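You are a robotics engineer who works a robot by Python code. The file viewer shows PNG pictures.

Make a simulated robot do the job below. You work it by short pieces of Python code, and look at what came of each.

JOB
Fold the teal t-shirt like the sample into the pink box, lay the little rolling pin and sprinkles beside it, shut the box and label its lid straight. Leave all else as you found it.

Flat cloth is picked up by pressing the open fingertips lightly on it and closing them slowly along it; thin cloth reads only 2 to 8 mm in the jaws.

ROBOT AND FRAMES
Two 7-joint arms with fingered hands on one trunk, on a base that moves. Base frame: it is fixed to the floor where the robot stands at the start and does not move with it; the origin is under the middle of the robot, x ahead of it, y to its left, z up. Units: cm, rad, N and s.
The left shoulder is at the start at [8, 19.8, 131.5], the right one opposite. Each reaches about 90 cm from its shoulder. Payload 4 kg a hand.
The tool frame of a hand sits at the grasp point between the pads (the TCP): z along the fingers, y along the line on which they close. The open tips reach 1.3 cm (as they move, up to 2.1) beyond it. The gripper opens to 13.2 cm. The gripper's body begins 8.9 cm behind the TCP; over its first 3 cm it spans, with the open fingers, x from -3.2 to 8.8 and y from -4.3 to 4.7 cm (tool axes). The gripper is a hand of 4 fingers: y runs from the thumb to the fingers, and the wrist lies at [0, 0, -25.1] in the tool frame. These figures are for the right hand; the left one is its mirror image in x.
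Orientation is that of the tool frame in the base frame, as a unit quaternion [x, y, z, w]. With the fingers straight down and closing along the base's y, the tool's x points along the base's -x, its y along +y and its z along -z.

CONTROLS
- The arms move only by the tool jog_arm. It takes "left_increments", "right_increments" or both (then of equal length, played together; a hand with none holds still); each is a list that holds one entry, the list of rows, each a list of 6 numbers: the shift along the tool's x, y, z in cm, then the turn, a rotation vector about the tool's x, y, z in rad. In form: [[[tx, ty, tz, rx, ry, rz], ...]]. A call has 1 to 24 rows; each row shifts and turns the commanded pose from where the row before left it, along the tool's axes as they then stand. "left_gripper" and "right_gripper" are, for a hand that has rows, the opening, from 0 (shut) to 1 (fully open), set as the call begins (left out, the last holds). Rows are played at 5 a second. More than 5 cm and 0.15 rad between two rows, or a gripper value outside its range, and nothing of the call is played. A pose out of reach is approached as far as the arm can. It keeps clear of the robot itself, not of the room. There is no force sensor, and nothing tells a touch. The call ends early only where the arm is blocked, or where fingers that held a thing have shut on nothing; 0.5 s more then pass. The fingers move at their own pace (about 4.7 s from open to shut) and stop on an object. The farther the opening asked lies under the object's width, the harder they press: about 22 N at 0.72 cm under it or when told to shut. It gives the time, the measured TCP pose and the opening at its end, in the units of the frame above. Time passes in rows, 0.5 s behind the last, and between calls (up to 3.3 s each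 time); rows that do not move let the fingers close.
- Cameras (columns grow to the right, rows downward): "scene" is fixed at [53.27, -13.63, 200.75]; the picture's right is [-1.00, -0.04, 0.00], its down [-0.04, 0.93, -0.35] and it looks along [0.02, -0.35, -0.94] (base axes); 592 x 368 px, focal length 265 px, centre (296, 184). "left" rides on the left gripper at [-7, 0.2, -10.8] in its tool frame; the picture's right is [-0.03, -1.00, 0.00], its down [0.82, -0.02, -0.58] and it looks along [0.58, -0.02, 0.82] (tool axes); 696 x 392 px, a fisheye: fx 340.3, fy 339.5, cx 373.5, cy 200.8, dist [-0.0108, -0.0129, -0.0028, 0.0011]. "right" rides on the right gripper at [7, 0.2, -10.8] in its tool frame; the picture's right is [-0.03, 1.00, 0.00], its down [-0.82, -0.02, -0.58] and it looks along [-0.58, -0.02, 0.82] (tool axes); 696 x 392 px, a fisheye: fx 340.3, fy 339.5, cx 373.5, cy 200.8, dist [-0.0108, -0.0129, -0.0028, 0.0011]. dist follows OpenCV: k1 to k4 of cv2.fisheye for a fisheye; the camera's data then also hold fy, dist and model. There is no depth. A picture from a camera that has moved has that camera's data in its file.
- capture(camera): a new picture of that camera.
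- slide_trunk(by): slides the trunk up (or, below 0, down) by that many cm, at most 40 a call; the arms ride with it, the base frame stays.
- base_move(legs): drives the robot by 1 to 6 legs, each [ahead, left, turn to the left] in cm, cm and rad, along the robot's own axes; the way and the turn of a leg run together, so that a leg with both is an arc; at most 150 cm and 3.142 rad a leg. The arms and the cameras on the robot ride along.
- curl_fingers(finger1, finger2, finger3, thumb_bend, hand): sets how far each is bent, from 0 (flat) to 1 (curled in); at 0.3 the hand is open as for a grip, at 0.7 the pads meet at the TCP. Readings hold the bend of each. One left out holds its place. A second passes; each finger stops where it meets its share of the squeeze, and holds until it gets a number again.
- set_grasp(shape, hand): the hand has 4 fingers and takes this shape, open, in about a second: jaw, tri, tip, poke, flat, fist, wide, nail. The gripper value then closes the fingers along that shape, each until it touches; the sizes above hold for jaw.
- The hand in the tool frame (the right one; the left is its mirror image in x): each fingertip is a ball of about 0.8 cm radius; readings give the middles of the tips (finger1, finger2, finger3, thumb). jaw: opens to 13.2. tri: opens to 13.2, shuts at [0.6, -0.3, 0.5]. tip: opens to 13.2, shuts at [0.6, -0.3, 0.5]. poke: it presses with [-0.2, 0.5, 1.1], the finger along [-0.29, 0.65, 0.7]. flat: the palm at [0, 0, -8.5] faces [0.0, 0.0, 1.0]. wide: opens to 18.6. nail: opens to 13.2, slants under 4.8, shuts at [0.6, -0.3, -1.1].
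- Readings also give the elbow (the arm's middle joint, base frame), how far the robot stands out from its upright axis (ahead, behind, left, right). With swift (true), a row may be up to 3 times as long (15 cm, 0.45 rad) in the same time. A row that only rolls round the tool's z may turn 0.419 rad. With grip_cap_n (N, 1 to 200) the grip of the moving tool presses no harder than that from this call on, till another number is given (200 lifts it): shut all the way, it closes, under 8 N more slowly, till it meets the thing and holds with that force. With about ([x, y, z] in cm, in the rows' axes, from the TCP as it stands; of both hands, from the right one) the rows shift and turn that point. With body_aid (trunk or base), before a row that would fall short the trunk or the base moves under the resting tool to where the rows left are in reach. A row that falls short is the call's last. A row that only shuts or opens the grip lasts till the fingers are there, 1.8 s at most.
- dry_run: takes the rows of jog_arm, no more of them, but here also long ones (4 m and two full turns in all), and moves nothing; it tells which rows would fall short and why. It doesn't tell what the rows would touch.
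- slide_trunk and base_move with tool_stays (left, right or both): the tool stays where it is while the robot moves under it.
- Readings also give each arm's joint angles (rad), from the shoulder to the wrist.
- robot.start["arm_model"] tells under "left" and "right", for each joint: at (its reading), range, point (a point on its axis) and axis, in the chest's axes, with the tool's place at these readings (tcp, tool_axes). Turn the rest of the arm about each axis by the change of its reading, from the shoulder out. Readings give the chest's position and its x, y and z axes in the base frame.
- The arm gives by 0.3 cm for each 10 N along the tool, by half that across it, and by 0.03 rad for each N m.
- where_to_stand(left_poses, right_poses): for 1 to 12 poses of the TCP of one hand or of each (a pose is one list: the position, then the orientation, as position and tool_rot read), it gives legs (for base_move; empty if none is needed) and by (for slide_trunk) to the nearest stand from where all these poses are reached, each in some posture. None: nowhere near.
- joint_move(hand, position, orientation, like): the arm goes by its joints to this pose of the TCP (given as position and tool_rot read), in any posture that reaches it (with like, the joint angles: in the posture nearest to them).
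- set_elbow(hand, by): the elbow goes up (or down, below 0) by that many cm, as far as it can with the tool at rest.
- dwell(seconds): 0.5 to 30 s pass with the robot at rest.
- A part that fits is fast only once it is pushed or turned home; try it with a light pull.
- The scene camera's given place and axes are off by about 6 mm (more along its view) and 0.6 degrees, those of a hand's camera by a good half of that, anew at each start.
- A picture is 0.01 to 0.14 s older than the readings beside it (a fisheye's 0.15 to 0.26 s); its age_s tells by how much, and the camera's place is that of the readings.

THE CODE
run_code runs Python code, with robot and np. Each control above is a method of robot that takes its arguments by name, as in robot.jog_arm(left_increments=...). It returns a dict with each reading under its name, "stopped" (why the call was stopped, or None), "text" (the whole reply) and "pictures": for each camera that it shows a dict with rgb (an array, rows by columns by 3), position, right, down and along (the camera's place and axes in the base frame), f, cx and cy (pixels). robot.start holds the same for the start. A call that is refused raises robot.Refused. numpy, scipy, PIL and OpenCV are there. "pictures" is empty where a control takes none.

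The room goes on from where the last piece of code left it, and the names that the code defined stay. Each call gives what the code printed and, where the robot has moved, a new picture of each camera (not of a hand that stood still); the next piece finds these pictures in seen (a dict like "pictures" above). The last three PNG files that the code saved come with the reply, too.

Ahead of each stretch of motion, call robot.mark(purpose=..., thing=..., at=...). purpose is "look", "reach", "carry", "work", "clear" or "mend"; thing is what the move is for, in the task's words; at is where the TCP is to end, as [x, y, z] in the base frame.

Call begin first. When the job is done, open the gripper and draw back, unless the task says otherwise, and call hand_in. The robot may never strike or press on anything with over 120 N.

Request:
begin()

```text
The code runs in /workdir/runs/start0.
time: 0.0
left_position: [50.07, -1.6, 91.32]
left_tool_rot: [0.0, 1.0, 0.001, -0.001]
left_opening: 13.18
left_shape: jaw
left_bend: [0.3, 0.3, 0.3, 0.3]
left_fingertips: [[-1.72, 7.44, 0.52], [1.86, 7.49, 0.52], [1.83, -7.37, 0.5], [-1.78, -7.36, 0.48]]
left_joint angles: [-0.469, 0.028, 1.059, 0.815, 2.199, 2.443, -2.044]
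left_elbow: [23.2, 12.1, 110.0]
right_position: [20.11, -46.3, 91.3]
right_tool_rot: [0.0, 1.0, 0.001, -0.001]
right_opening: 13.18
right_shape: jaw
right_bend: [0.3, 0.3, 0.3, 0.3]
right_fingertips: [[1.81, 7.38, 0.46], [-1.71, 7.29, 0.52], [-1.8, -7.45, 0.57], [1.79, -7.42, 0.51]]
right_joint angles: [1.145, -0.909, 1.51, 1.325, 2.162, 2.492, -0.553]
right_elbow: [7.7, -19.0, 109.3]
trunk travel left (down, up): [-72.4, 11.6]
robot x, y, heading: [0.22, -0.33, 0.0]
stands out: [60.0, 28.0, 29.0, 55.0]
chest position: [0.18, -0.12, 131.45]
chest axes: [[1.0, 0.0, -0.0014], [0.0, 1.0, 0.0009], [0.0014, -0.0009, 1.0]]
at 0 s; pictures: scene, right, left
```

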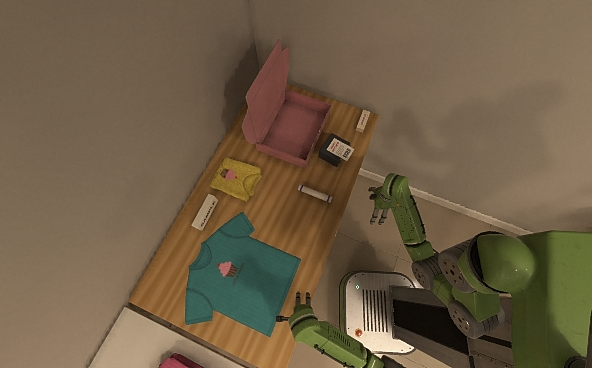

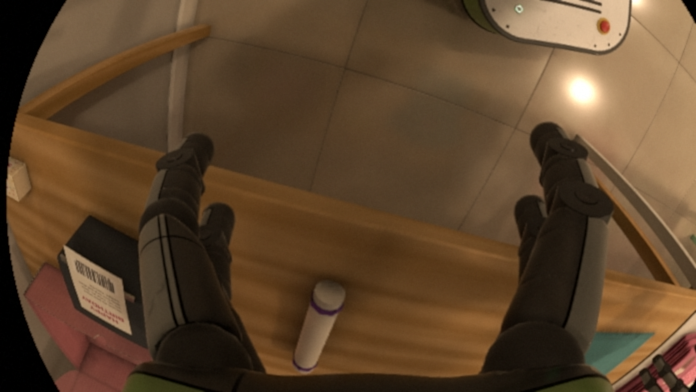

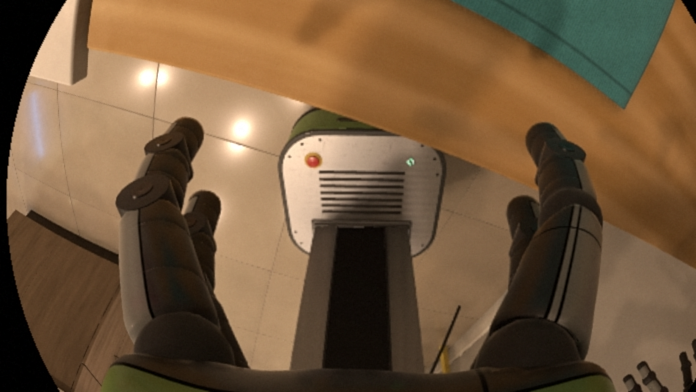

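```python
import numpy as np, cv2
from PIL import Image
S=robot.start
print(S.keys())
for k,v in S['pictures'].items():
    print(k,{a:b for a,b in v.items() if a!='rgb'})
print(S['arm_model'])
def up(img,box,s,name):
    x0,y0,x1,y1=box
    im=cv2.resize(img[y0:y1,x0:x1],None,fx=s,fy=s,interpolation=cv2.INTER_CUBIC)
    Image.fromarray(im).save(name)
sc=S['pictures']['scene']['rgb']
up(sc,(200,30,400,220),6,'a.png')
up(sc,(120,140,340,368),5,'b.png')
up(S['pictures']['right']['rgb'],(0,100,400,392),3,'c.png')
```

```text
dict_keys(['stopped', 'text', 'time', 'left_position', 'left_tool_rot', 'left_opening', 'left_shape', 'left_bend', 'left_fingertips', 'left_joint angles', 'left_elbow', 'right_position', 'right_tool_rot', 'right_opening', 'right_shape', 'right_bend', 'right_fingertips', 'right_joint angles', 'right_elbow', 'trunk travel left (down, up)', 'robot x, y, heading', 'stands out', 'chest position', 'chest axes', 'pictures', 'arm_model'])
scene {'position': array([ 53.27, -13.63, 200.75]), 'right': array([-0.999 , -0.0439,  0.    ]), 'down': array([-0.0411,  0.9348, -0.3528]), 'along': array([ 0.0155, -0.3525, -0.9357]), 'f': 264.8, 'cx': 296.0, 'cy': 184.0, 'age_s': 0.069}
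right {'position': array([ 13.05, -46.11, 102.09]), 'right': array([0.0255, 0.9997, 0.002 ]), 'down': array([ 0.8173, -0.022 ,  0.5758]), 'along': array([ 0.5756, -0.013 , -0.8176]), 'f': 340.3, 'cx': 373.5, 'cy': 200.8, 'fy': 339.5, 'dist': array([-0.0108, -0.0129, -0.0028,  0.0011]), 'model': 'fisheye', 'age_s': 0.176}
left {'position': array([ 57.09,  -1.4 , 102.11]), 'right': array([ 0.0252, -0.9997, -0.0017]), 'down': array([-0.8151, -0.0215,  0.5789]), 'along': array([-0.5787, -0.0131, -0.8154]), 'f': 340.3, 'cx': 373.5, 'cy': 200.8, 'fy': 339.5, 'dist': array([-0.0108, -0.0129, -0.0028,  0.0011]), 'model': 'fisheye', 'age_s': 0.242}
{'left': {'at': [-0.46949, 0.0274, 1.05941, 0.81455, 2.19911, 2.44416, -2.04396], 'range': [[-1.8675, 1.8675], [-1.15192, 2.16421], [-0.45379, 1.65806], [0.03491, 2.56563], [-2.86234, 2.86234], [-2.86234, 2.86234], [-3.00197, 3.00197]], 'point': [[7.8, 19.88, 10.01], [7.82, 19.87, 0.01], [8.25, 19.65, -16.78], [23.01, 12.16, -21.38], [32.29, 7.46, -21.6], [49.78, -1.42, -14.83], [49.79, -1.42, -21.83]], 'axis': [[-0.0014, 0.0009, 1.0], [-0.4524, -0.8918, 0.0002], [-0.4524, -0.8918, 0.0002], [-0.4524, -0.8918, 0.0002], [-0.8431, 0.4276, -0.3262], [-0.3952, 0.7713, 0.499], [-0.0016, 0.0008, 1.0]], 'slides': [False, False, False, False, False, False, False], 'tcp': [49.82, -1.43, -39.96], 'tool_axes': [[-1.0, 0.0003, -0.0016], [0.0003, 1.0, -0.0008], [0.0016, -0.0008, -1.0]]}, 'right': {'at': [1.14546, -0.90984, 1.50936, 1.32523, 2.16264, 2.4925, -0.55327], 'range': [[-1.8675, 1.8675], [-1.15192, 2.16421], [-0.45379, 1.65806], [0.03491, 2.56563], [-2.86234, 2.86234], [-2.86234, 2.86234], [-3.00197, 3.00197]], 'point': [[7.8, -19.62, 10.05], [7.82, -19.63, 0.04], [2.36, -7.57, -10.29], [7.51, -18.92, -22.1], [11.81, -28.4, -22.08], [19.83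, -46.12, -14.86], [19.84, -46.12, -21.86]], 'axis': [[0.0014, -0.0009, -1.0], [-0.9109, -0.4127, -0.0009], [-0.9109, -0.4127, -0.0009], [-0.9109, -0.4127, -0.0009], [0.3866, -0.8541, 0.348], [0.7372, -0.4554, -0.4993], [0.001, -0.0005, -1.0]], 'slides': [False, False, False, False, False, False, False], 'tcp': [19.85, -46.13, -40.0], 'tool_axes': [[-1.0, 0.0001, -0.0009], [0.0001, 1.0, -0.0005], [0.001, -0.0005, -1.0]]}}
at 0 s; pictures: a.png, b.png, c.png
```

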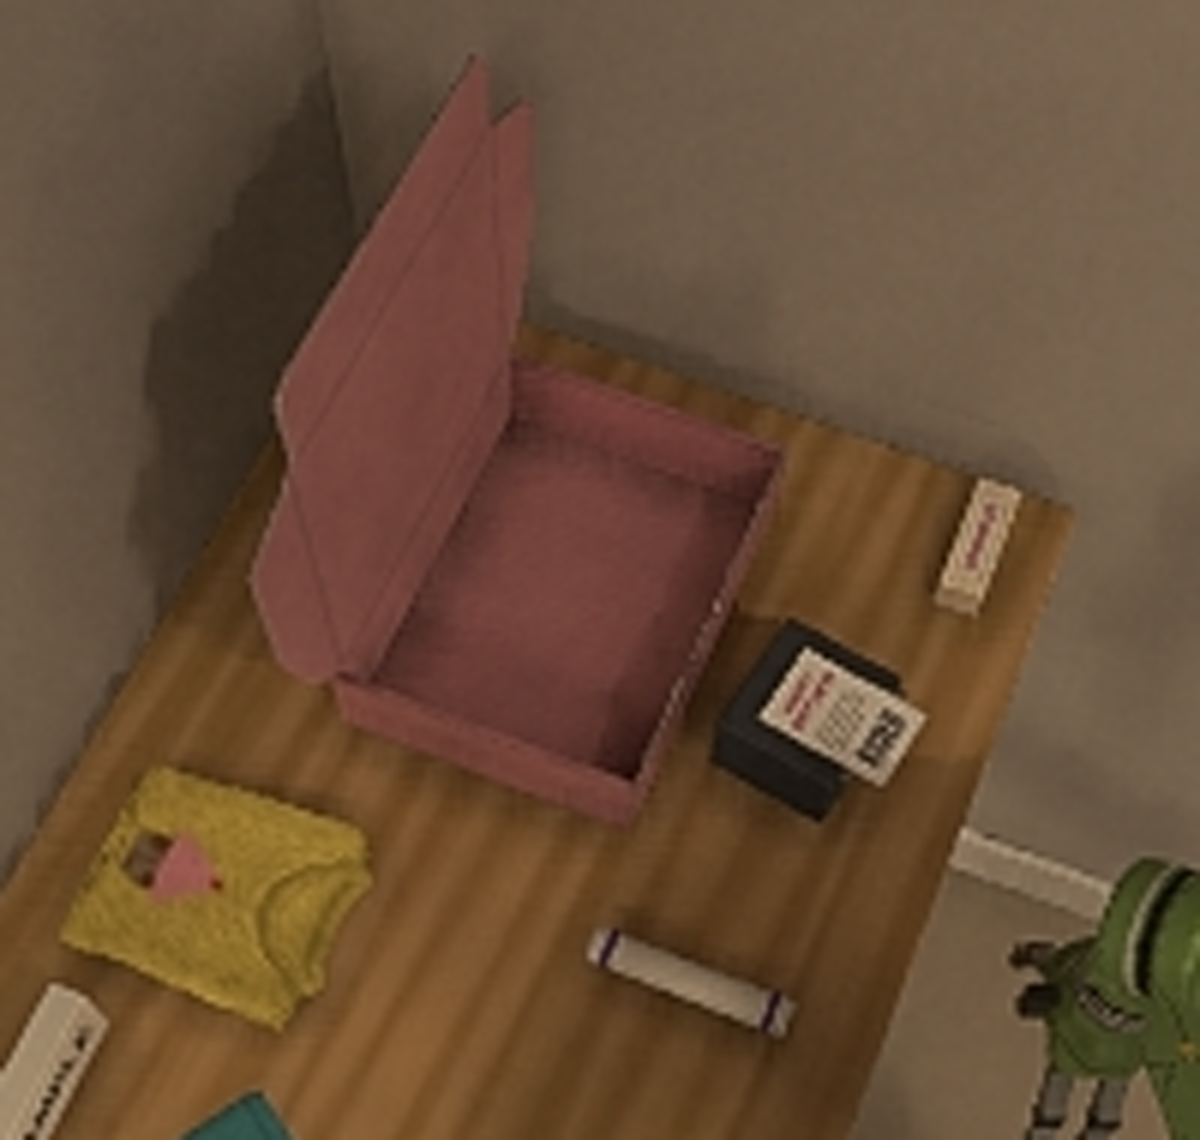

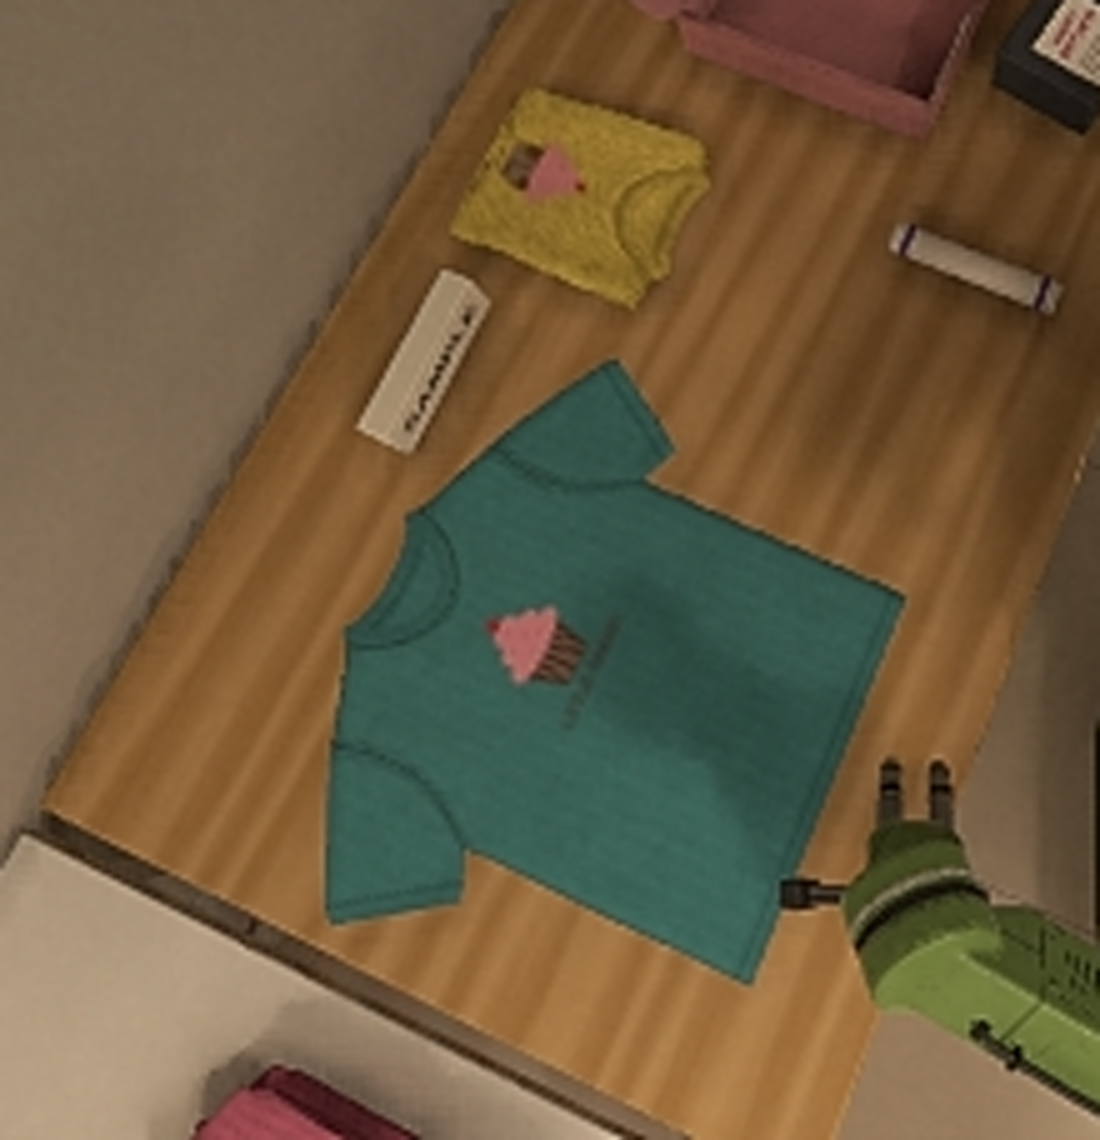

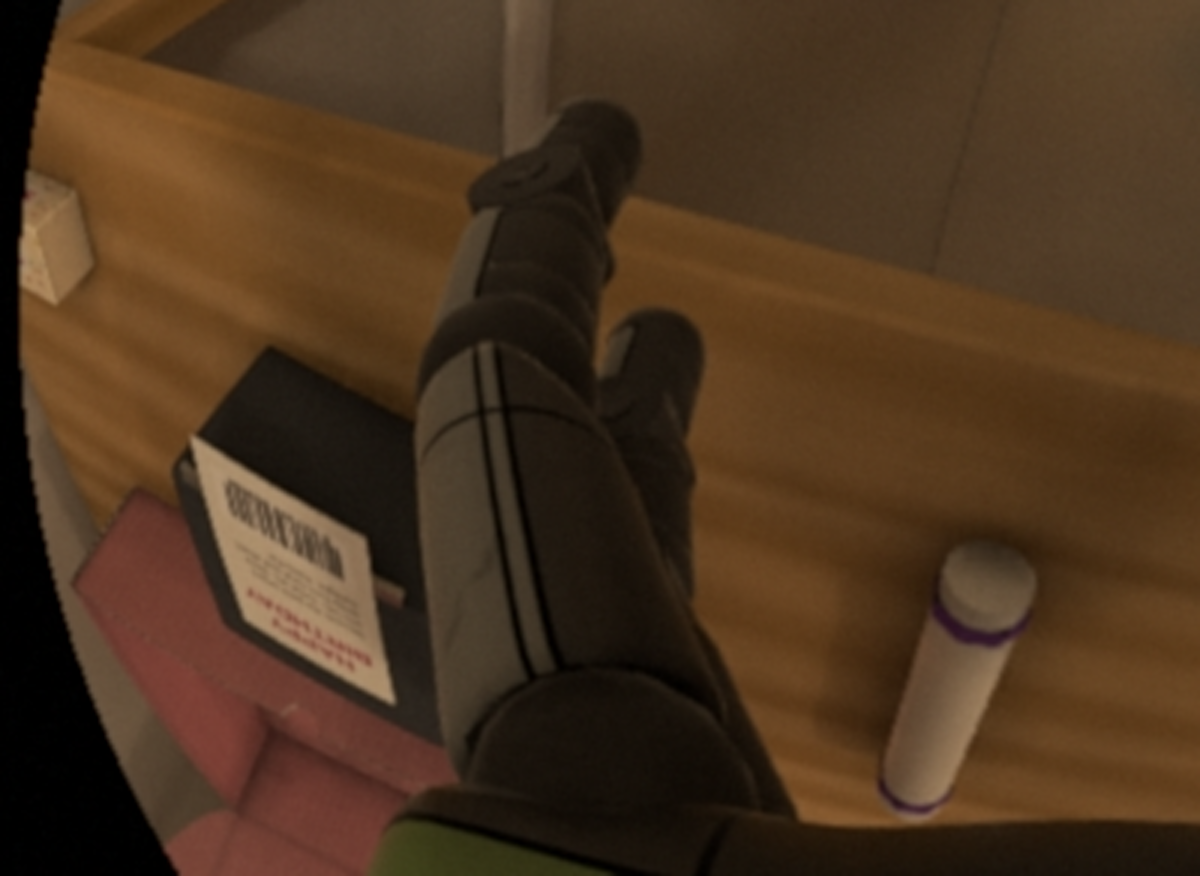

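```python
from scipy.spatial.transform import Rotation as Rot
def ray(c,u,v):
    if c.get('model')=='fisheye':
        K=np.array([[c['f'],0,c['cx']],[0,c['fy'],c['cy']],[0,0,1]])
        xd=(u-c['cx'])/c['f']; yd=(v-c['cy'])/c['fy']
        td=np.hypot(xd,yd); k=c['dist']; t=td
        for i in range(20):
            f=t*(1+k[0]*t**2+k[1]*t**4+k[2]*t**6+k[3]*t**8)-td
            df=1+3*k[0]*t**2+5*k[1]*t**4+7*k[2]*t**6+9*k[3]*t**8
            t-=f/df
        s=np.sin(t)/max(td,1e-9)
        d=np.array([xd*s,yd*s,np.cos(t)])
    else:
        d=np.array([(u-c['cx'])/c['f'],(v-c['cy'])/c['f'],1.])
    d=d[0]*np.array(c['right'])+d[1]*np.array(c['down'])+d[2]*np.array(c['along'])
    return np.array(c['position'],float),d/np.linalg.norm(d)
def proj(c,P):
    P=np.asarray(P,float)
    D=P-np.array(c['position'])
    x=D@np.array(c['right']);y=D@np.array(c['down']);z=D@np.array(c['along'])
    if c.get('model')=='fisheye':
        r=np.hypot(x,y); t=np.arctan2(r,z); k=c['dist']
        td=t*(1+k[0]*t**2+k[1]*t**4+k[2]*t**6+k[3]*t**8)
        s=td/np.maximum(r,1e-9)
        return np.stack([c['cx']+c['f']*x*s,c['cy']+c['fy']*y*s],-1)
    return np.stack([c['cx']+c['f']*x/z,c['cy']+c['f']*y/z],-1)
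def onz(c,u,v,z):
    o,d=ray(c,u,v); return o+d*(z-o[2])/d[2]
def tri(obs):
    A=np.zeros((3,3));b=np.zeros(3);R=[]
    for c,u,v in obs:
        o,d=ray(c,u,v);M=np.eye(3)-np.outer(d,d);A+=M;b+=M@o;R.append((o,M))
    p=np.linalg.solve(A,b)
    return p.round(2),[round(np.linalg.norm(M@(p-o)),2) for o,M in R]
P0=S['pictures']
up(P0['left']['rgb'],(400,0,696,200),4,'a.png')
up(P0['right']['rgb'],(400,200,696,392),4,'c.png')
print(tri([(P0['scene'],120+750/5-.5,140+983/5-.5),(P0['left'],625,108)]))
print(tri([(P0['scene'],120+905/5-.5,140+598/5-.5),(P0['right'],655,333)]))
print(tri([(P0['scene'],200+787/6-.5,30+1018/6-.5),(P0['right'],329,293)]))
print(tri([(P0['scene'],200+928/6-.5,30+714/6-.5),(P0['right'],192/3,100+438/3)]))
print(tri([(P0['scene'],200+882/6-.5,30+785/6-.5),(P0['right'],366/3,100+535/3)]))
```

```text
(array([ 59.55,   2.39, 106.58]), [np.float64(1.38), np.float64(1.38)])
(array([ 46.81, -18.65,  89.49]), [np.float64(6.72), np.float64(6.72)])
(array([ 38.56, -51.34,  81.31]), [np.float64(0.34), np.float64(0.34)])
(array([ 28.06, -75.84,  86.95]), [np.float64(0.27), np.float64(0.27)])
(array([ 31.81, -69.45,  86.68]), [np.float64(0.26), np.float64(0.26)])
at 0 s; pictures: a.png, c.png
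```

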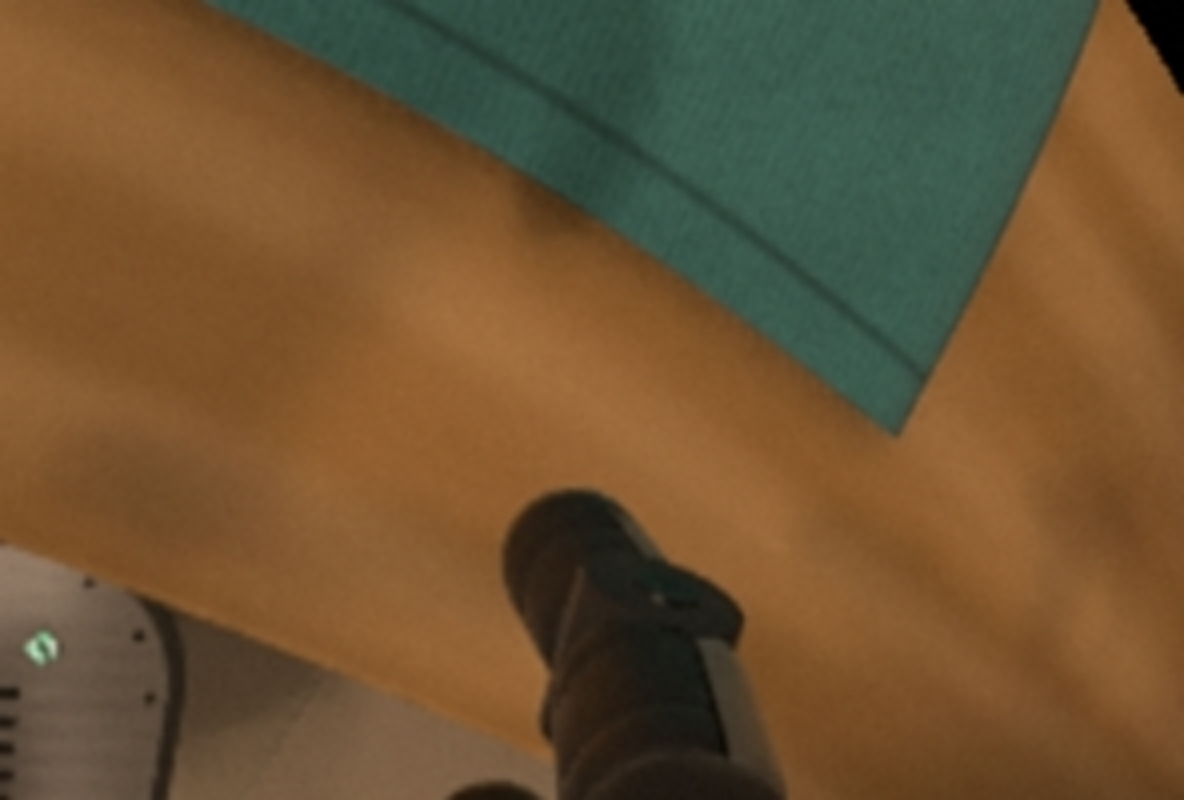

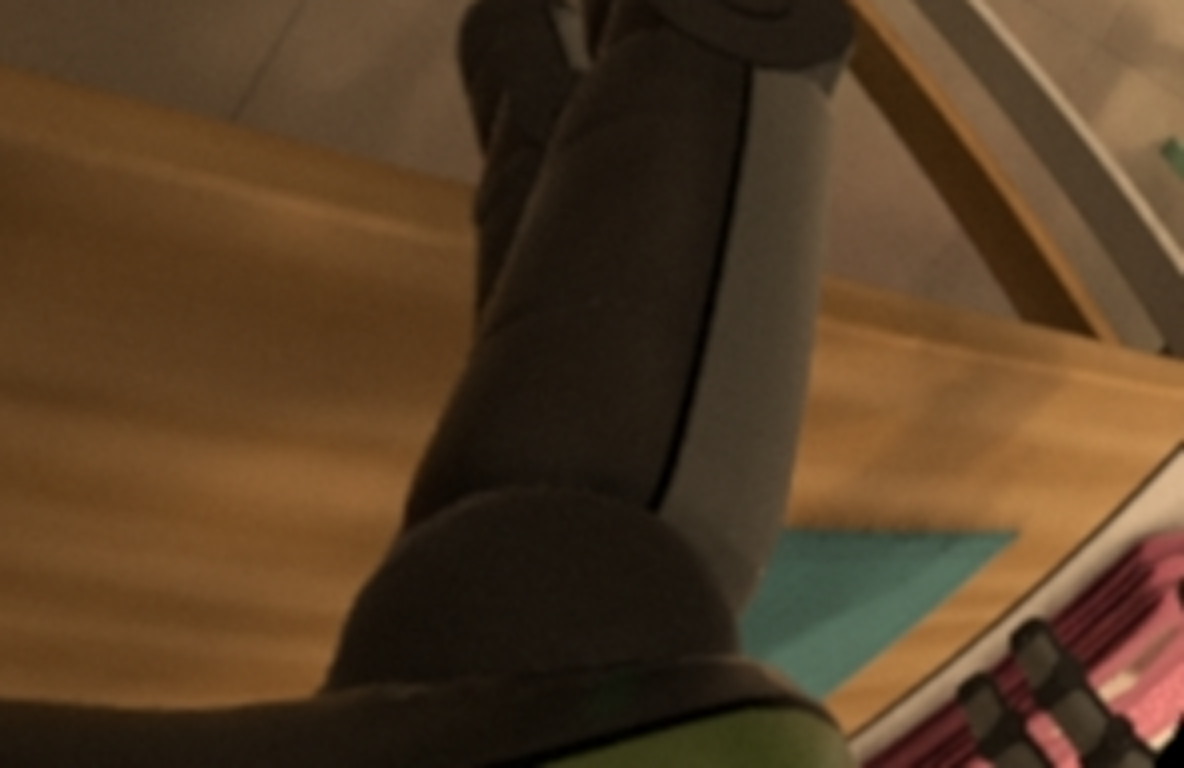

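```python
print(tri([(P0['scene'],120+905/5-.5,140+598/5-.5),(P0['left'],400+897/4-.5,435/4-.5)]))
print(tri([(P0['scene'],120+750/5-.5,140+983/5-.5),(P0['right'],400+1020/4-.5,200+533/4-.5)]))
def ortho(c,z,x0,x1,y0,y1,s,frame=None,grid=10):
    # image: up = +x, left = +y  (frame: 4x4-like (origin, angle))
    xs=np.arange(x1,x0,-1/s); ys=np.arange(y1,y0,-1/s)
    X,Y=np.meshgrid(xs,ys,indexing='ij')
    if frame is not None:
        a=frame
        Xw=np.cos(a)*X-np.sin(a)*Y;Yw=np.sin(a)*X+np.cos(a)*Y
    else: Xw,Yw=X,Y
    uv=proj(c,np.stack([Xw,Yw,np.full_like(X,z)],-1)).astype(np.float32)
    im=cv2.remap(c['rgb'],uv[...,0],uv[...,1],cv2.INTER_CUBIC)
    im=np.ascontiguousarray(im)
    if grid:
        ov=im.copy()
        for x in range(int(np.ceil(x0/grid))*grid,int(x1)+1,grid):
            r=int(round((x1-x)*s)); cv2.line(ov,(0,r),(im.shape[1],r),(255,255,255),1); cv2.putText(im,str(x),(2,r-2),0,.45,(255,255,0),1);cv2.putText(ov,str(x),(2,r-2),0,.45,(255,255,0),1)
        for y in range(int(np.ceil(y0/grid))*grid,int(y1)+1,grid):
            r=int(round((y1-y)*s)); cv2.line(ov,(r,0),(r,im.shape[0]),(255,255,255),1); cv2.putText(im,str(y),(r+2,12),0,.45,(255,255,0),1);cv2.putText(ov,str(y),(r+2,12),0,.45,(255,255,0),1)
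        im=cv2.addWeighted(im,.75,ov,.25,0)
    return im
def save(im,n): Image.fromarray(im).save(n)
save(ortho(P0['scene'],79,0,130,-130,50,7),'a.png')
```

```text
(array([ 51.29, -23.93,  78.25]), [np.float64(0.44), np.float64(0.44)])
(array([62.31,  7.05, 80.11]), [np.float64(0.96), np.float64(0.96)])
at 0 s; pictures: a.png
```

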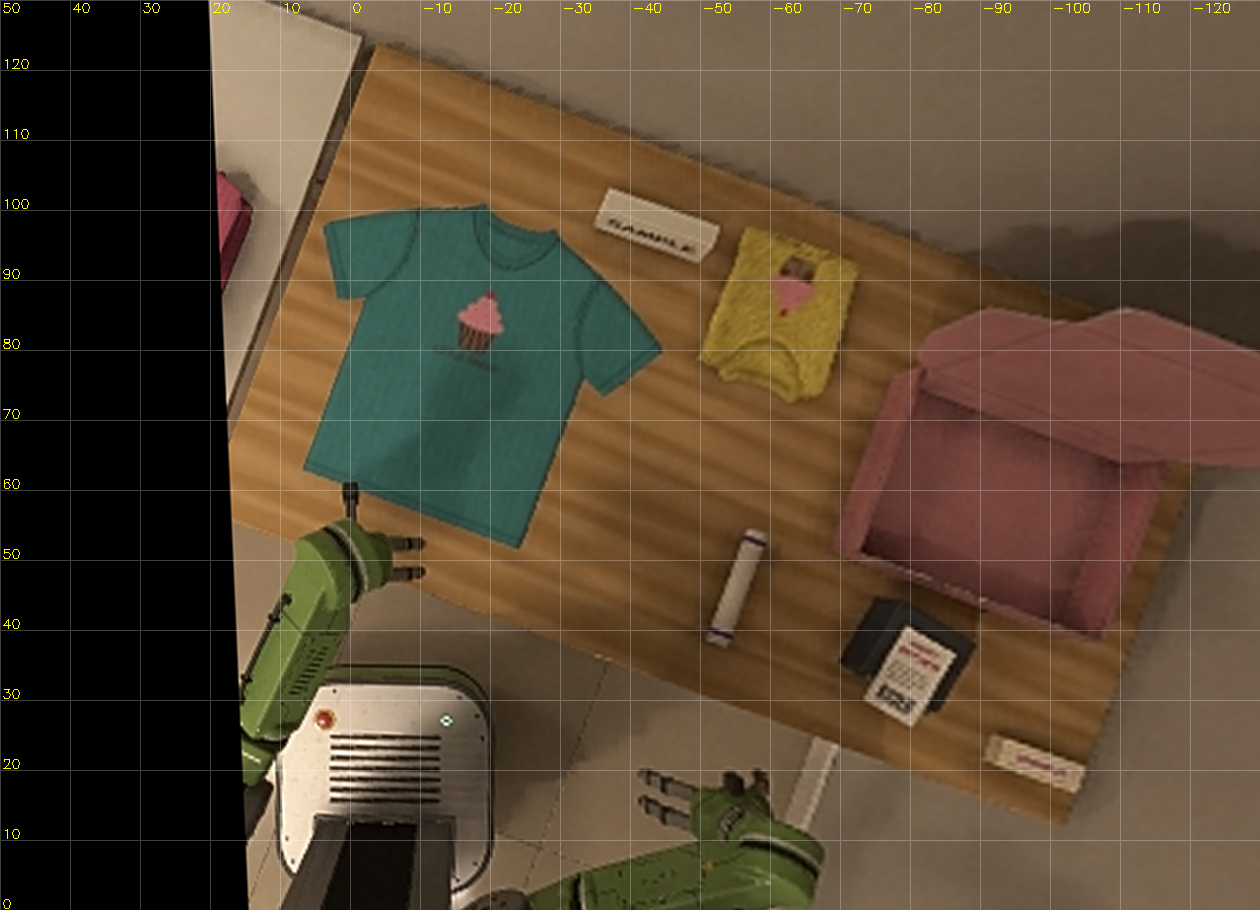

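```python
def cap(cam,n=1):
    ims=[]
    for i in range(n):
        r=robot.capture(camera=cam); c=r['pictures'][cam]; ims.append(c['rgb'].astype(np.float32))
    c=dict(c); c['rgb']=np.clip(np.mean(ims,0)+.5,0,255).astype(np.uint8); return c
sc0=cap('scene',8)
def gam(im,g=0.7): return (255*(im/255.)**g).astype(np.uint8)
for (u,v) in [(200+1075/6,30+512/6),(120+45/5,140+803/5),(120+840/5,140+1135/5),(200+530/6,30+322/6)]:
    print(onz(sc0,u-.5,v-.5,78.5))
A=-0.348
save(gam(ortho(sc0,78.5,30,125,-35,45,12,A)),'a.png')
save(gam(ortho(sc0,78.5,30,125,-110,-20,12,A)),'b.png')
save(gam(sc0['rgb']),'c.png')
up(gam(sc0['rgb']),(300,150,592,368),4,'c.png')
```

```text
[  11.87433982 -102.08821215   78.5       ]
[123.83619239  -4.08589578  78.5       ]
[55.26539776 16.77283763 78.5       ]
[  62.72230979 -121.50211416   78.5       ]
at 0 s; pictures: a.png, b.png, c.png
```

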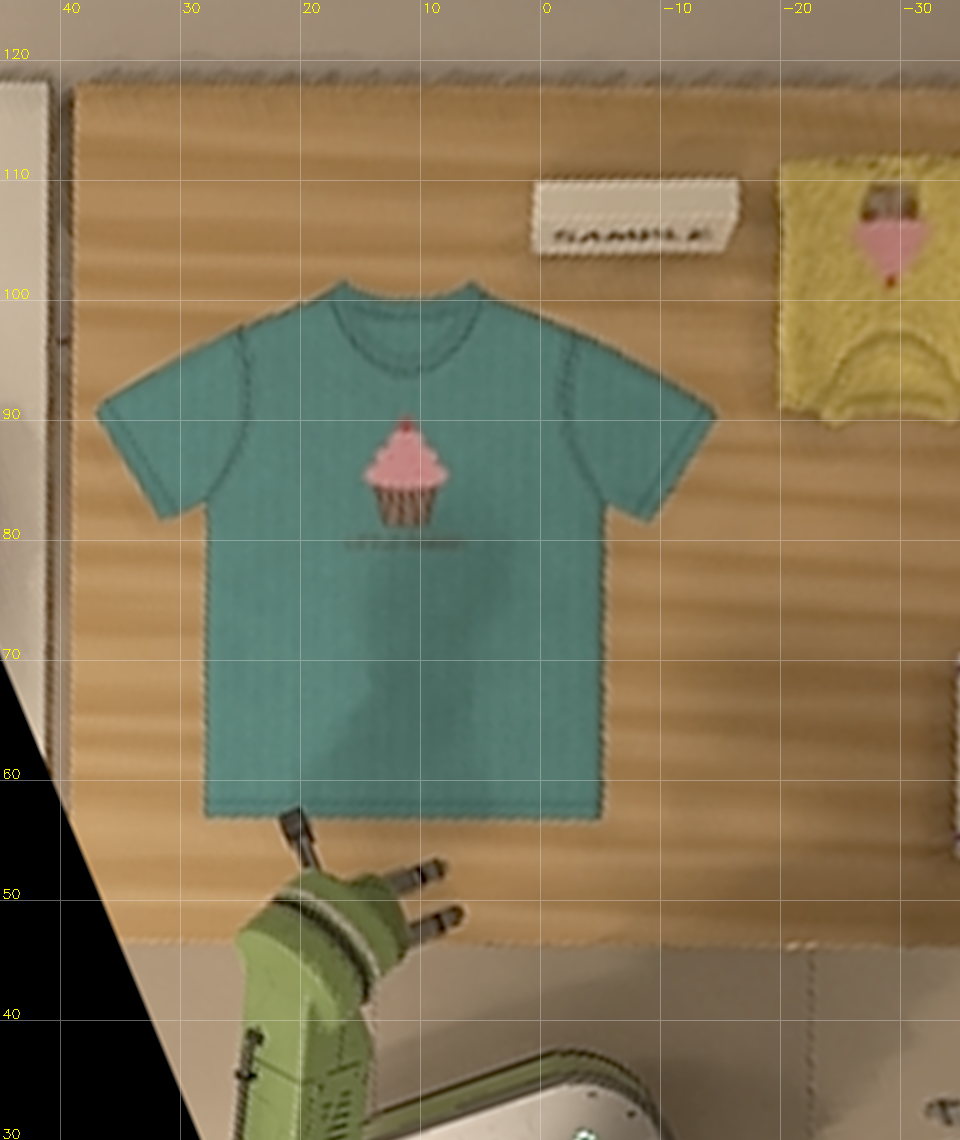

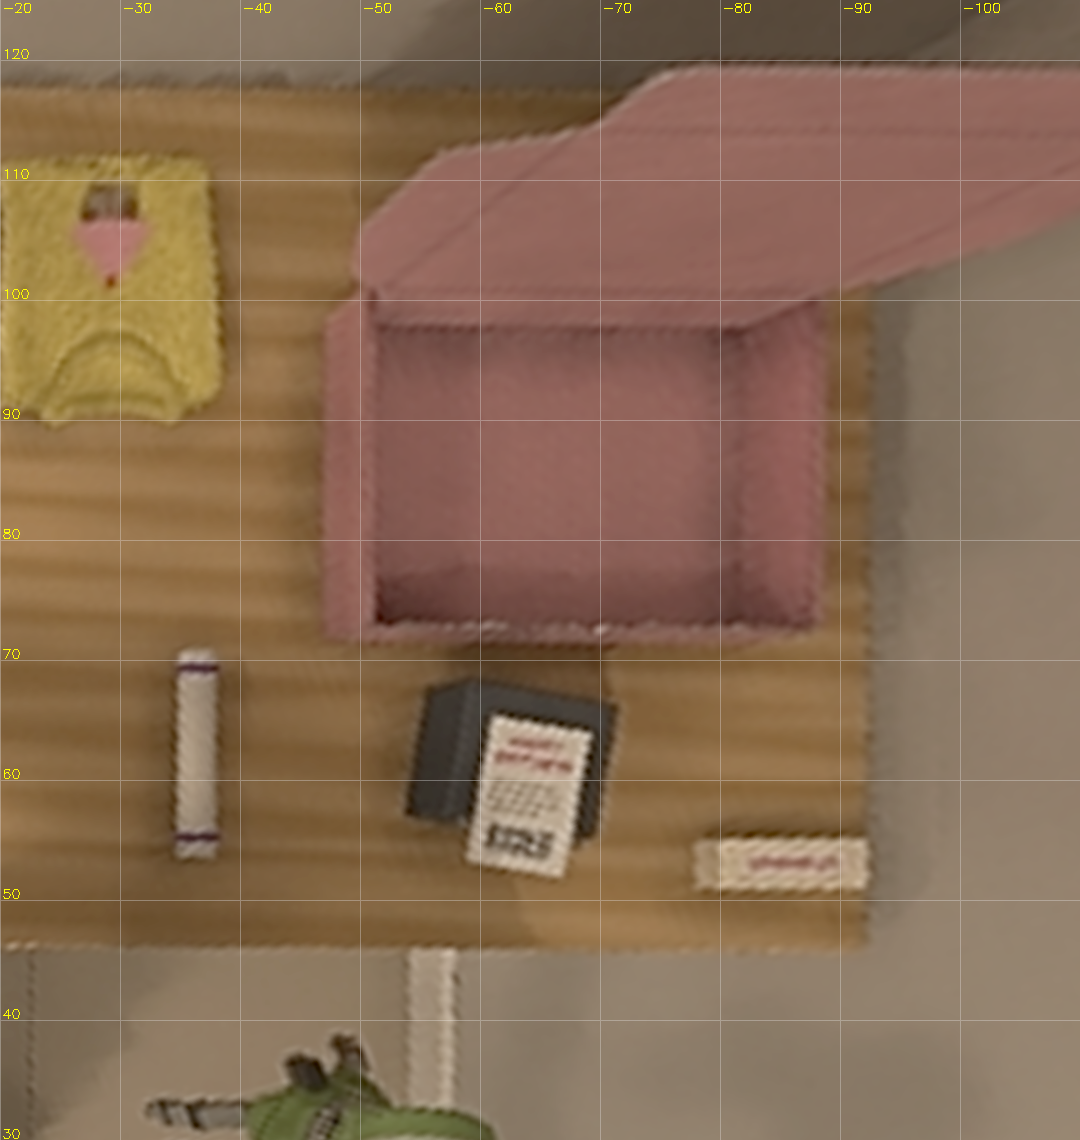

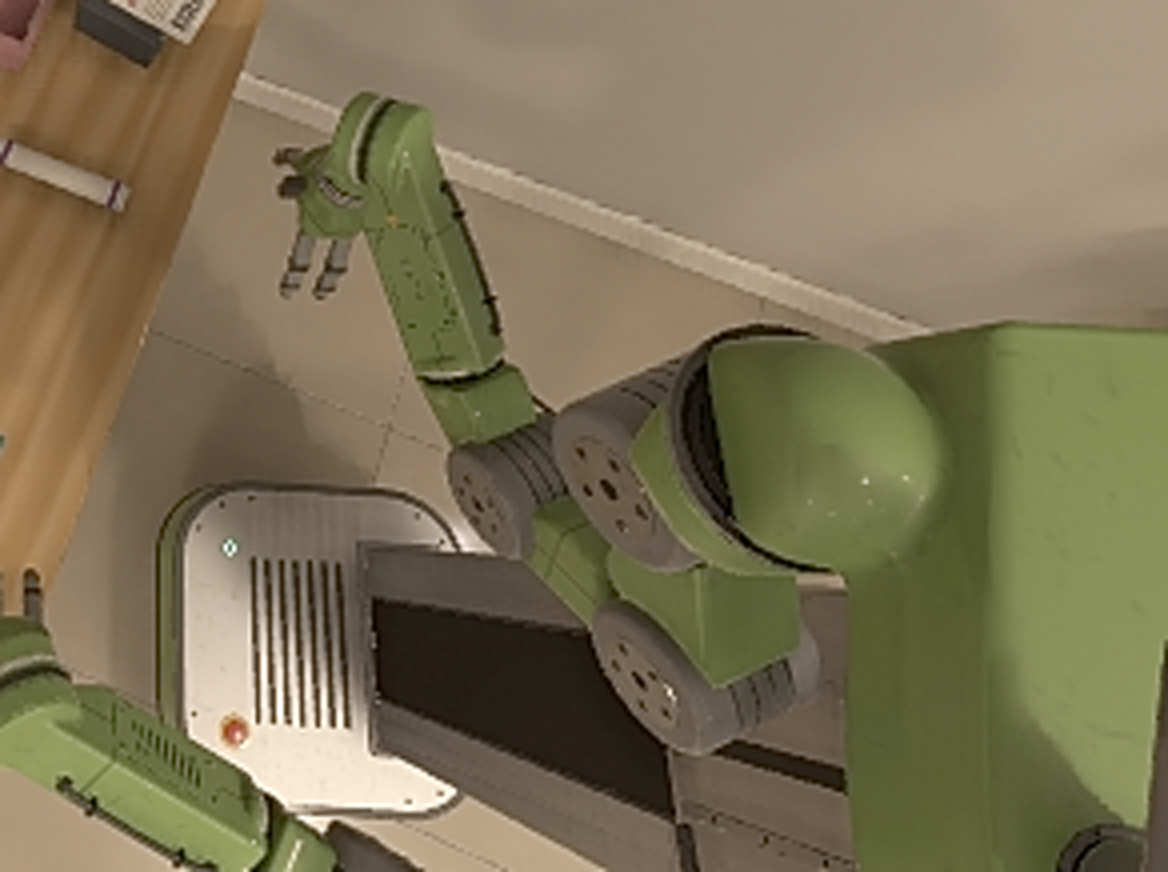

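```python
import time
from scipy.optimize import least_squares
AM=S['arm_model']
def rodr(a,t):
    a=np.asarray(a,float);a=a/np.linalg.norm(a)
    K=np.array([[0,-a[2],a[1]],[a[2],0,-a[0]],[-a[1],a[0],0]])
    return np.eye(3)+np.sin(t)*K+(1-np.cos(t))*K@K
def Rz(t): return rodr([0,0,1],t)
def Rx(t): return rodr([1,0,0],t)
def Ry(t): return rodr([0,1,0],t)
MD={}
for h in AM:
    m=AM[h]; R0=np.array(m['tool_axes']).T
    U,_,Vt=np.linalg.svd(R0)
    MD[h]=dict(at=np.array(m['at']),rng=np.array(m['range']),pt=np.array(m['point']),ax=np.array(m['axis']),tcp=np.array(m['tcp']),R=U@Vt)
def fk(h,q):
    m=MD[h];R=np.eye(3);t=np.zeros(3);pts=[];axs=[]
    for i in range(7):
        pts.append(R@m['pt'][i]+t);axs.append(R@m['ax'][i])
        Ri=rodr(m['ax'][i],q[i]-m['at'][i]);ti=m['pt'][i]-Ri@m['pt'][i]
        t=R@ti+t;R=R@Ri
    return R@m['tcp']+t,R@m['R'],np.array(pts),np.array(axs)
def ik(h,p,R,q0,it=60):
    q=np.array(q0,float);rng=MD[h]['rng']
    for k in range(it):
        pp,RR,pts,axs=fk(h,q)
        e=np.r_[p-pp,20*Rot.from_matrix(R@RR.T).as_rotvec()]
        if np.linalg.norm(e)<0.02: break
        J=np.vstack([np.cross(axs,pp-pts).T,20*axs.T])
        W=np.ones(7)
        for _ in range(3):
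            Jw=J*W
            dq=W*(Jw.T@np.linalg.solve(Jw@Jw.T+0.5*np.eye(6),e))
            bad=((q+dq<rng[:,0]+.03)&(dq<0))|((q+dq>rng[:,1]-.03)&(dq>0))
            if not (bad&(W>0)).any(): break
            W[bad&((q<rng[:,0]+.06)|(q>rng[:,1]-.06))]=0
        dq*=min(1,0.3/max(abs(dq).max(),1e-9))
        q=np.clip(q+dq,rng[:,0]+.03,rng[:,1]-.03)
    return q,np.linalg.norm(e)
def segd(a,b,c,d):
    s=np.linspace(0,1,8)[:,None]
    P=a+(b-a)*s;u=d-c
    t=np.clip((P-c)@u/(u@u+1e-9),0,1)[:,None]
    return np.linalg.norm(P-(c+t*u),axis=1).min()
def caps(h,q):
    p,R,pts,_=fk(h,q);sg=1 if h=='right' else -1
    return [(pts[1],pts[2],7),(pts[2],pts[3],6.5),(pts[3],pts[5],5),(pts[5],p-R[:,2]*10,4.8),(p-R[:,2]*10,p,3.5),(p-R[:,2]*12,p-R[:,2]*12+sg*7*R[:,0],2.5)]
def clear(ql,qr):
    return min(segd(a,b,c,d)-r-s for a,b,r in caps('left',ql) for c,d,s in caps('right',qr))
print(robot.where_to_stand.__doc__, robot.dry_run.__doc__)
t=time.time()
q,e=ik('left',np.array([50,20,-40.]),Rz(np.pi)@MD['left']['R'],MD['left']['at']);print(q,e,time.time()-t)
r=robot.dry_run(left_increments=[[[0,20,0,0,0,0],[0,0,0,0,0,3.0]]],right_increments=[[[-20,20,0,0,0,0],[-10,25,0,0,0,0]]]);print(r['text']); print(r.keys())
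```

```text
None None
[ 0.00288831 -0.06724923  0.87199403  1.245123    1.87233149  2.83083576
  0.29937268] 0.000448272016744261 0.008527278900146484
left hand would fall short: row 2 (row 2: joint 3, 7 at its end (1 is at the shoulder); short by 0.2 cm and 2.269 rad; another posture of the arm reaches the last pose; with body_aid the robot looks for a place from which the rows are in reach)
right hand would fall short: row 1, 2 (row 1: the arm would meet the robot's body; short by 21.1 cm and 0.0 rad; no clear posture reaches the last pose from here; it does with the base 7.1 cm ahead and 7.1 to the left; it does with the tool turned by [0.367, 0.367, 0.0] rad about the base axes; with body_aid the robot looks for a place from which the rows are in reach)
left fingertips at the last pose, as now bent (base frame): [[49.2, 10.9, 90.9], [52.8, 11.4, 90.9], [50.7, 26.1, 90.9], [47.2, 25.6, 90.9]]
right fingertips at the last pose, as now bent (base frame): [[48.2, 6.2, 90.9], [51.8, 6.2, 90.9], [51.8, -8.6, 90.9], [48.2, -8.6, 90.9]]
dict_keys(['stopped', 'text', 'left hand would fall short', 'right hand would fall short', 'left fingertips at the last pose, as now bent (base frame)', 'right fingertips at the last pose, as now bent (base frame)', 'pictures'])
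at 0 s; pictures: scene
```

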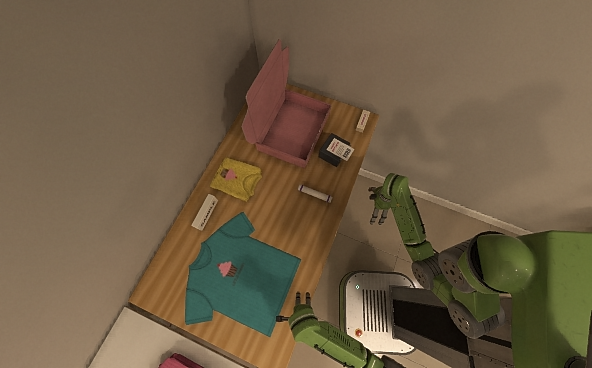

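```python
ZT=79.0
D0=np.diag([-1.,1,-1])
def Rt(psi,phx=0,phy=0):
    # psi spin about vertical; phx>0: wrist leans to +Y ; phy>0: wrist leans to +X
    return Ry(phy)@Rx(-phx)@Rz(psi)@D0
def tochest(b,p,R):
    Rb=Rz(b[2]);return Rb.T@(np.array(p)-[b[0],b[1],b[3]]),Rb.T@R
YC=11.2
def foldpath(side,X,r,psi,t0,t1,n=5,phy=0):
    out=[]
    for s in np.linspace(0,1,n):
        a=np.pi*s
        out.append((np.array([X,YC+side*(9+r*np.cos(a)),ZT+1.5+0.8*r*np.sin(a)+1.5*s]),Rt(psi,side*(t0+(-t1-t0)*s),phy*min(1,2*s))))
    return out
SEEDS=[np.array([0,0.0,0.8,1.0,s*2.1,s*2.4,0]) for s in (1,-1)]
def iksel(h,p,R,seed):
    q,e=ik(h,p,R,seed,25)
    return q,e
def ikpos(h,p,R,seed):
    # ignore j7 limit
    r=MD[h]['rng'].copy();MD[h]['rng'][6]=[-9,9]
    q,e=ik(h,p,R,seed,25);MD[h]['rng'][:]=r
    return q,e
def evalfold(b,side,far,t0,t1,cam):
    near='left' if far=='right' else 'right'
    ps={'left':cam*np.pi/2,'right':-cam*np.pi/2}
    paths={far:foldpath(side,87.5,13.5,ps[far],t0,t1),near:foldpath(side,60.5,6.3,ps[near],t0,t1)}
    q={'left':SEEDS[0],'right':SEEDS[0]};E=0;C=99;Q=[]
    for i in range(5):
        for h in q:
            q[h],e=ikpos(h,*tochest(b,*paths[h][i]),q[h]);E=max(E,e)
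        if E>1.5:return E,-99,Q
        C=min(C,clear(q['left'],q['right']));Q.append(dict(q))
    return E,C,Q
res=[];t=time.time()
for far in('left','right'):
  for bx in (28,34):
    for by in (-5,5,15,25,35):
      for hd in (-0.7,-0.35,0,0.35,0.7):
        for bz in (122,132,142):
            E,C,Q=evalfold((bx,by,hd,bz),1,far,0.17,0.55,1)
            if E<1.5: res.append((round(C,1),round(E,2),far,bx,by,hd,bz))
res.sort(reverse=True)
for r in res[:30]:print(r)
print(time.time()-t,len(res))
```

```text
(np.float64(5.3), np.float64(0.78), 'right', 34, -5, 0.7, 122)
(np.float64(1.2), np.float64(0.23), 'left', 34, 35, -0.7, 122)
(np.float64(-0.8), np.float64(0.02), 'left', 34, 25, -0.35, 122)
(np.float64(-1.3), np.float64(0.02), 'right', 28, 5, 0.7, 122)
(np.float64(-1.6), np.float64(0.01), 'right', 34, 5, 0.7, 122)
(np.float64(-3.8), np.float64(0.02), 'right', 28, 15, 0.35, 122)
(np.float64(-4.4), np.float64(0.02), 'left', 28, 25, -0.7, 122)
(np.float64(-4.5), np.float64(0.34), 'right', 34, 5, 0.7, 132)
(np.float64(-4.5), np.float64(0.01), 'left', 34, 15, 0, 122)
(np.float64(-5.2), np.float64(0.23), 'left', 28, 25, -0.7, 132)
(np.float64(-5.3), np.float64(0.02), 'left', 34, 25, -0.7, 132)
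(np.float64(-6.4), np.float64(0.02), 'right', 34, 15, 0.35, 132)
(np.float64(-6.5), np.float64(1.12), 'right', 28, 15, 0.35, 132)
(np.float64(-6.8), np.float64(0.02), 'left', 28, 15, -0.35, 122)
(np.float64(-7.3), np.float64(1.29), 'left', 34, -5, 0.35, 132)
(np.float64(-7.3), np.float64(1.01), 'left', 34, 15, -0.35, 122)
(np.float64(-7.3), np.float64(0.71), 'right', 28, 25, 0, 122)
(np.float64(-8.1), np.float64(0.02), 'right', 28, 15, 0.7, 122)
(np.float64(-8.2), np.float64(0.19), 'left', 34, 5, 0.35, 122)
(np.float64(-8.6), np.float64(0.0), 'left', 28, 5, 0, 122)
(np.float64(-9.0), np.float64(0.95), 'right', 34, 35, 0.35, 122)
(np.float64(-9.0), np.float64(0.12), 'right', 34, 25, 0, 132)
(np.float64(-9.1), np.float64(0.0), 'right', 34, 35, 0, 122)
(np.float64(-9.2), np.float64(0.02), 'left', 34, 5, 0, 122)
(np.float64(-9.3), np.float64(0.45), 'right', 34, 15, 0.7, 122)
(np.float64(-9.3), np.float64(0.0), 'right', 28, 25, 0.35, 122)
(np.float64(-9.4), np.float64(0.72), 'left', 28, 15, -0.7, 122)
(np.float64(-9.5), np.float64(1.28), 'left', 34, 5, -0.35, 122)
(np.float64(-9.5), np.float64(0.02), 'right', 28, 35, 0, 122)
(np.float64(-9.5), np.float64(0.02), 'left', 28, 5, -0.35, 122)
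5.685086727142334 45
at 0 s; pictures: none, as the robot has not moved
```

```python
res=[];t=time.time()
for bx in (32,36):
  for by in (-20,-15,-10,-5,0):
    for hd in (0.6,0.8,1.0,1.2):
      for bz in (116,122,128):
        E1,C1,Q=evalfold((bx,by,hd,bz),1,'right',0.17,0.55,1)
        E2,C2,Q=evalfold((bx,by,hd,bz),-1,'right',0.17,0.55,-1)
        res.append((round(min(C1,C2),1),round(C1,1),round(C2,1),round(E1,2),round(E2,2),bx,by,hd,bz))
res.sort(reverse=True)
for r in res[:15]:print([float(x) for x in r])
print()
for r in sorted(res,key=lambda r:-r[1])[:8]:print([float(x) for x in r])
print()
for r in sorted(res,key=lambda r:-r[2])[:8]:print([float(x) for x in r])
# column geometry from the scene and left pictures
for uv in [(300+360/4,150+543/4),(300+372/4,150+752/4),(300+180/4,150+630/4)]:
    print([onz(sc0,*uv,z).round(1) for z in (20,30,40)])
for uv in [(313,222),(411,224),(360,130)]:
    print([onz(P0['left'],*uv,z).round(1) for z in (20,30,40)])
print(tri([(sc0,300+233/4-.5,150+731/4-.5),(P0['left'],313,160)]))
```

```text
[-4.1, 3.6, -4.1, 0.45, 0.02, 36.0, -15.0, 1.2, 128.0]
[-4.1, 2.9, -4.1, 0.36, 0.02, 36.0, -10.0, 1.0, 128.0]
[-4.8, 2.0, -4.8, 0.25, 0.01, 36.0, -5.0, 0.8, 128.0]
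[-5.7, 0.9, -5.7, 0.12, 0.02, 36.0, 0.0, 0.6, 128.0]
[-8.0, -0.6, -8.0, 0.02, 0.01, 32.0, -5.0, 1.0, 128.0]
[-8.0, -1.1, -8.0, 0.02, 0.02, 32.0, 0.0, 0.8, 128.0]
[-8.1, -0.7, -8.1, 0.02, 0.02, 32.0, -10.0, 1.2, 128.0]
[-8.5, -1.2, -8.5, 0.02, 0.01, 36.0, 0.0, 0.8, 128.0]
[-8.7, -0.6, -8.7, 0.02, 0.04, 36.0, -5.0, 1.0, 128.0]
[-8.8, -0.4, -8.8, 0.02, 0.09, 36.0, -10.0, 1.2, 128.0]
[-9.5, -5.0, -9.5, 0.02, 0.02, 36.0, -5.0, 1.2, 128.0]
[-9.6, -4.8, -9.6, 0.02, 0.01, 36.0, 0.0, 1.0, 128.0]
[-10.0, -8.9, -10.0, 0.02, 0.02, 32.0, 0.0, 1.2, 128.0]
[-10.2, -4.6, -10.2, 0.02, 0.02, 32.0, 0.0, 1.0, 128.0]
[-10.2, -4.7, -10.2, 0.02, 0.02, 32.0, -5.0, 1.2, 128.0]

[-99.0, 9.8, -99.0, 0.86, 4.02, 36.0, -15.0, 1.0, 116.0]
[-99.0, 9.3, -99.0, 1.5, 3.94, 36.0, -10.0, 0.8, 116.0]
[-99.0, 9.3, -99.0, 1.33, 4.02, 36.0, -20.0, 1.2, 116.0]
[-99.0, 5.9, -99.0, 0.42, 4.16, 36.0, -10.0, 1.0, 116.0]
[-99.0, 5.4, -99.0, 1.34, 3.51, 32.0, -5.0, 0.8, 116.0]
[-99.0, 5.4, -99.0, 0.02, 3.7, 32.0, -10.0, 1.0, 116.0]
[-99.0, 5.1, -99.0, 0.02, 4.17, 36.0, -15.0, 1.2, 116.0]
[-99.0, 4.9, -99.0, 0.02, 3.81, 36.0, -10.0, 1.0, 122.0]

[-99.0, -99.0, 4.8, 7.49, 1.08, 36.0, -20.0, 1.0, 128.0]
[-99.0, -99.0, 3.8, 6.87, 0.92, 36.0, -15.0, 0.8, 128.0]
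[-99.0, -99.0, 2.4, 6.31, 0.93, 36.0, -10.0, 0.6, 128.0]
[-99.0, -99.0, 2.0, 7.55, 1.01, 32.0, -20.0, 1.0, 122.0]
[-99.0, -99.0, 1.3, 7.17, 0.94, 32.0, -15.0, 0.8, 122.0]
[-99.0, -99.0, 0.7, 5.18, 1.38, 36.0, -10.0, 0.6, 122.0]
[-99.0, -99.0, 0.6, 6.98, 0.98, 32.0, -10.0, 0.6, 122.0]
[-99.0, -99.0, 0.6, 3.95, 0.02, 36.0, -20.0, 1.2, 128.0]
[array([ -6.6, -15.1,  20. ]), array([ -3.3, -15. ,  30. ]), array([  0., -15.,  40.])]
[array([-6. , 14.1, 20. ]), array([-2.8, 12.6, 30. ]), array([ 0.5, 11. , 40. ])]
[array([22.3, -1.3, 20. ]), array([24. , -1.9, 30. ]), array([25.7, -2.6, 40. ])]
[array([-9.9, 16.1, 20. ]), array([-1.7, 13.9, 30. ]), array([ 6.4, 11.8, 40. ])]
[array([ -9.8, -14.7,  20. ]), array([ -1.6, -13.1,  30. ]), array([  6.5, -11.4,  40. ])]
[array([21.5,  1.4, 20. ]), array([25.8,  1. , 30. ]), array([30.1,  0.7, 40. ])]
(array([16.86, 11.74, 28.6 ]), [np.float64(0.97), np.float64(0.97)])
at 0 s; pictures: none, as the robot has not moved
```

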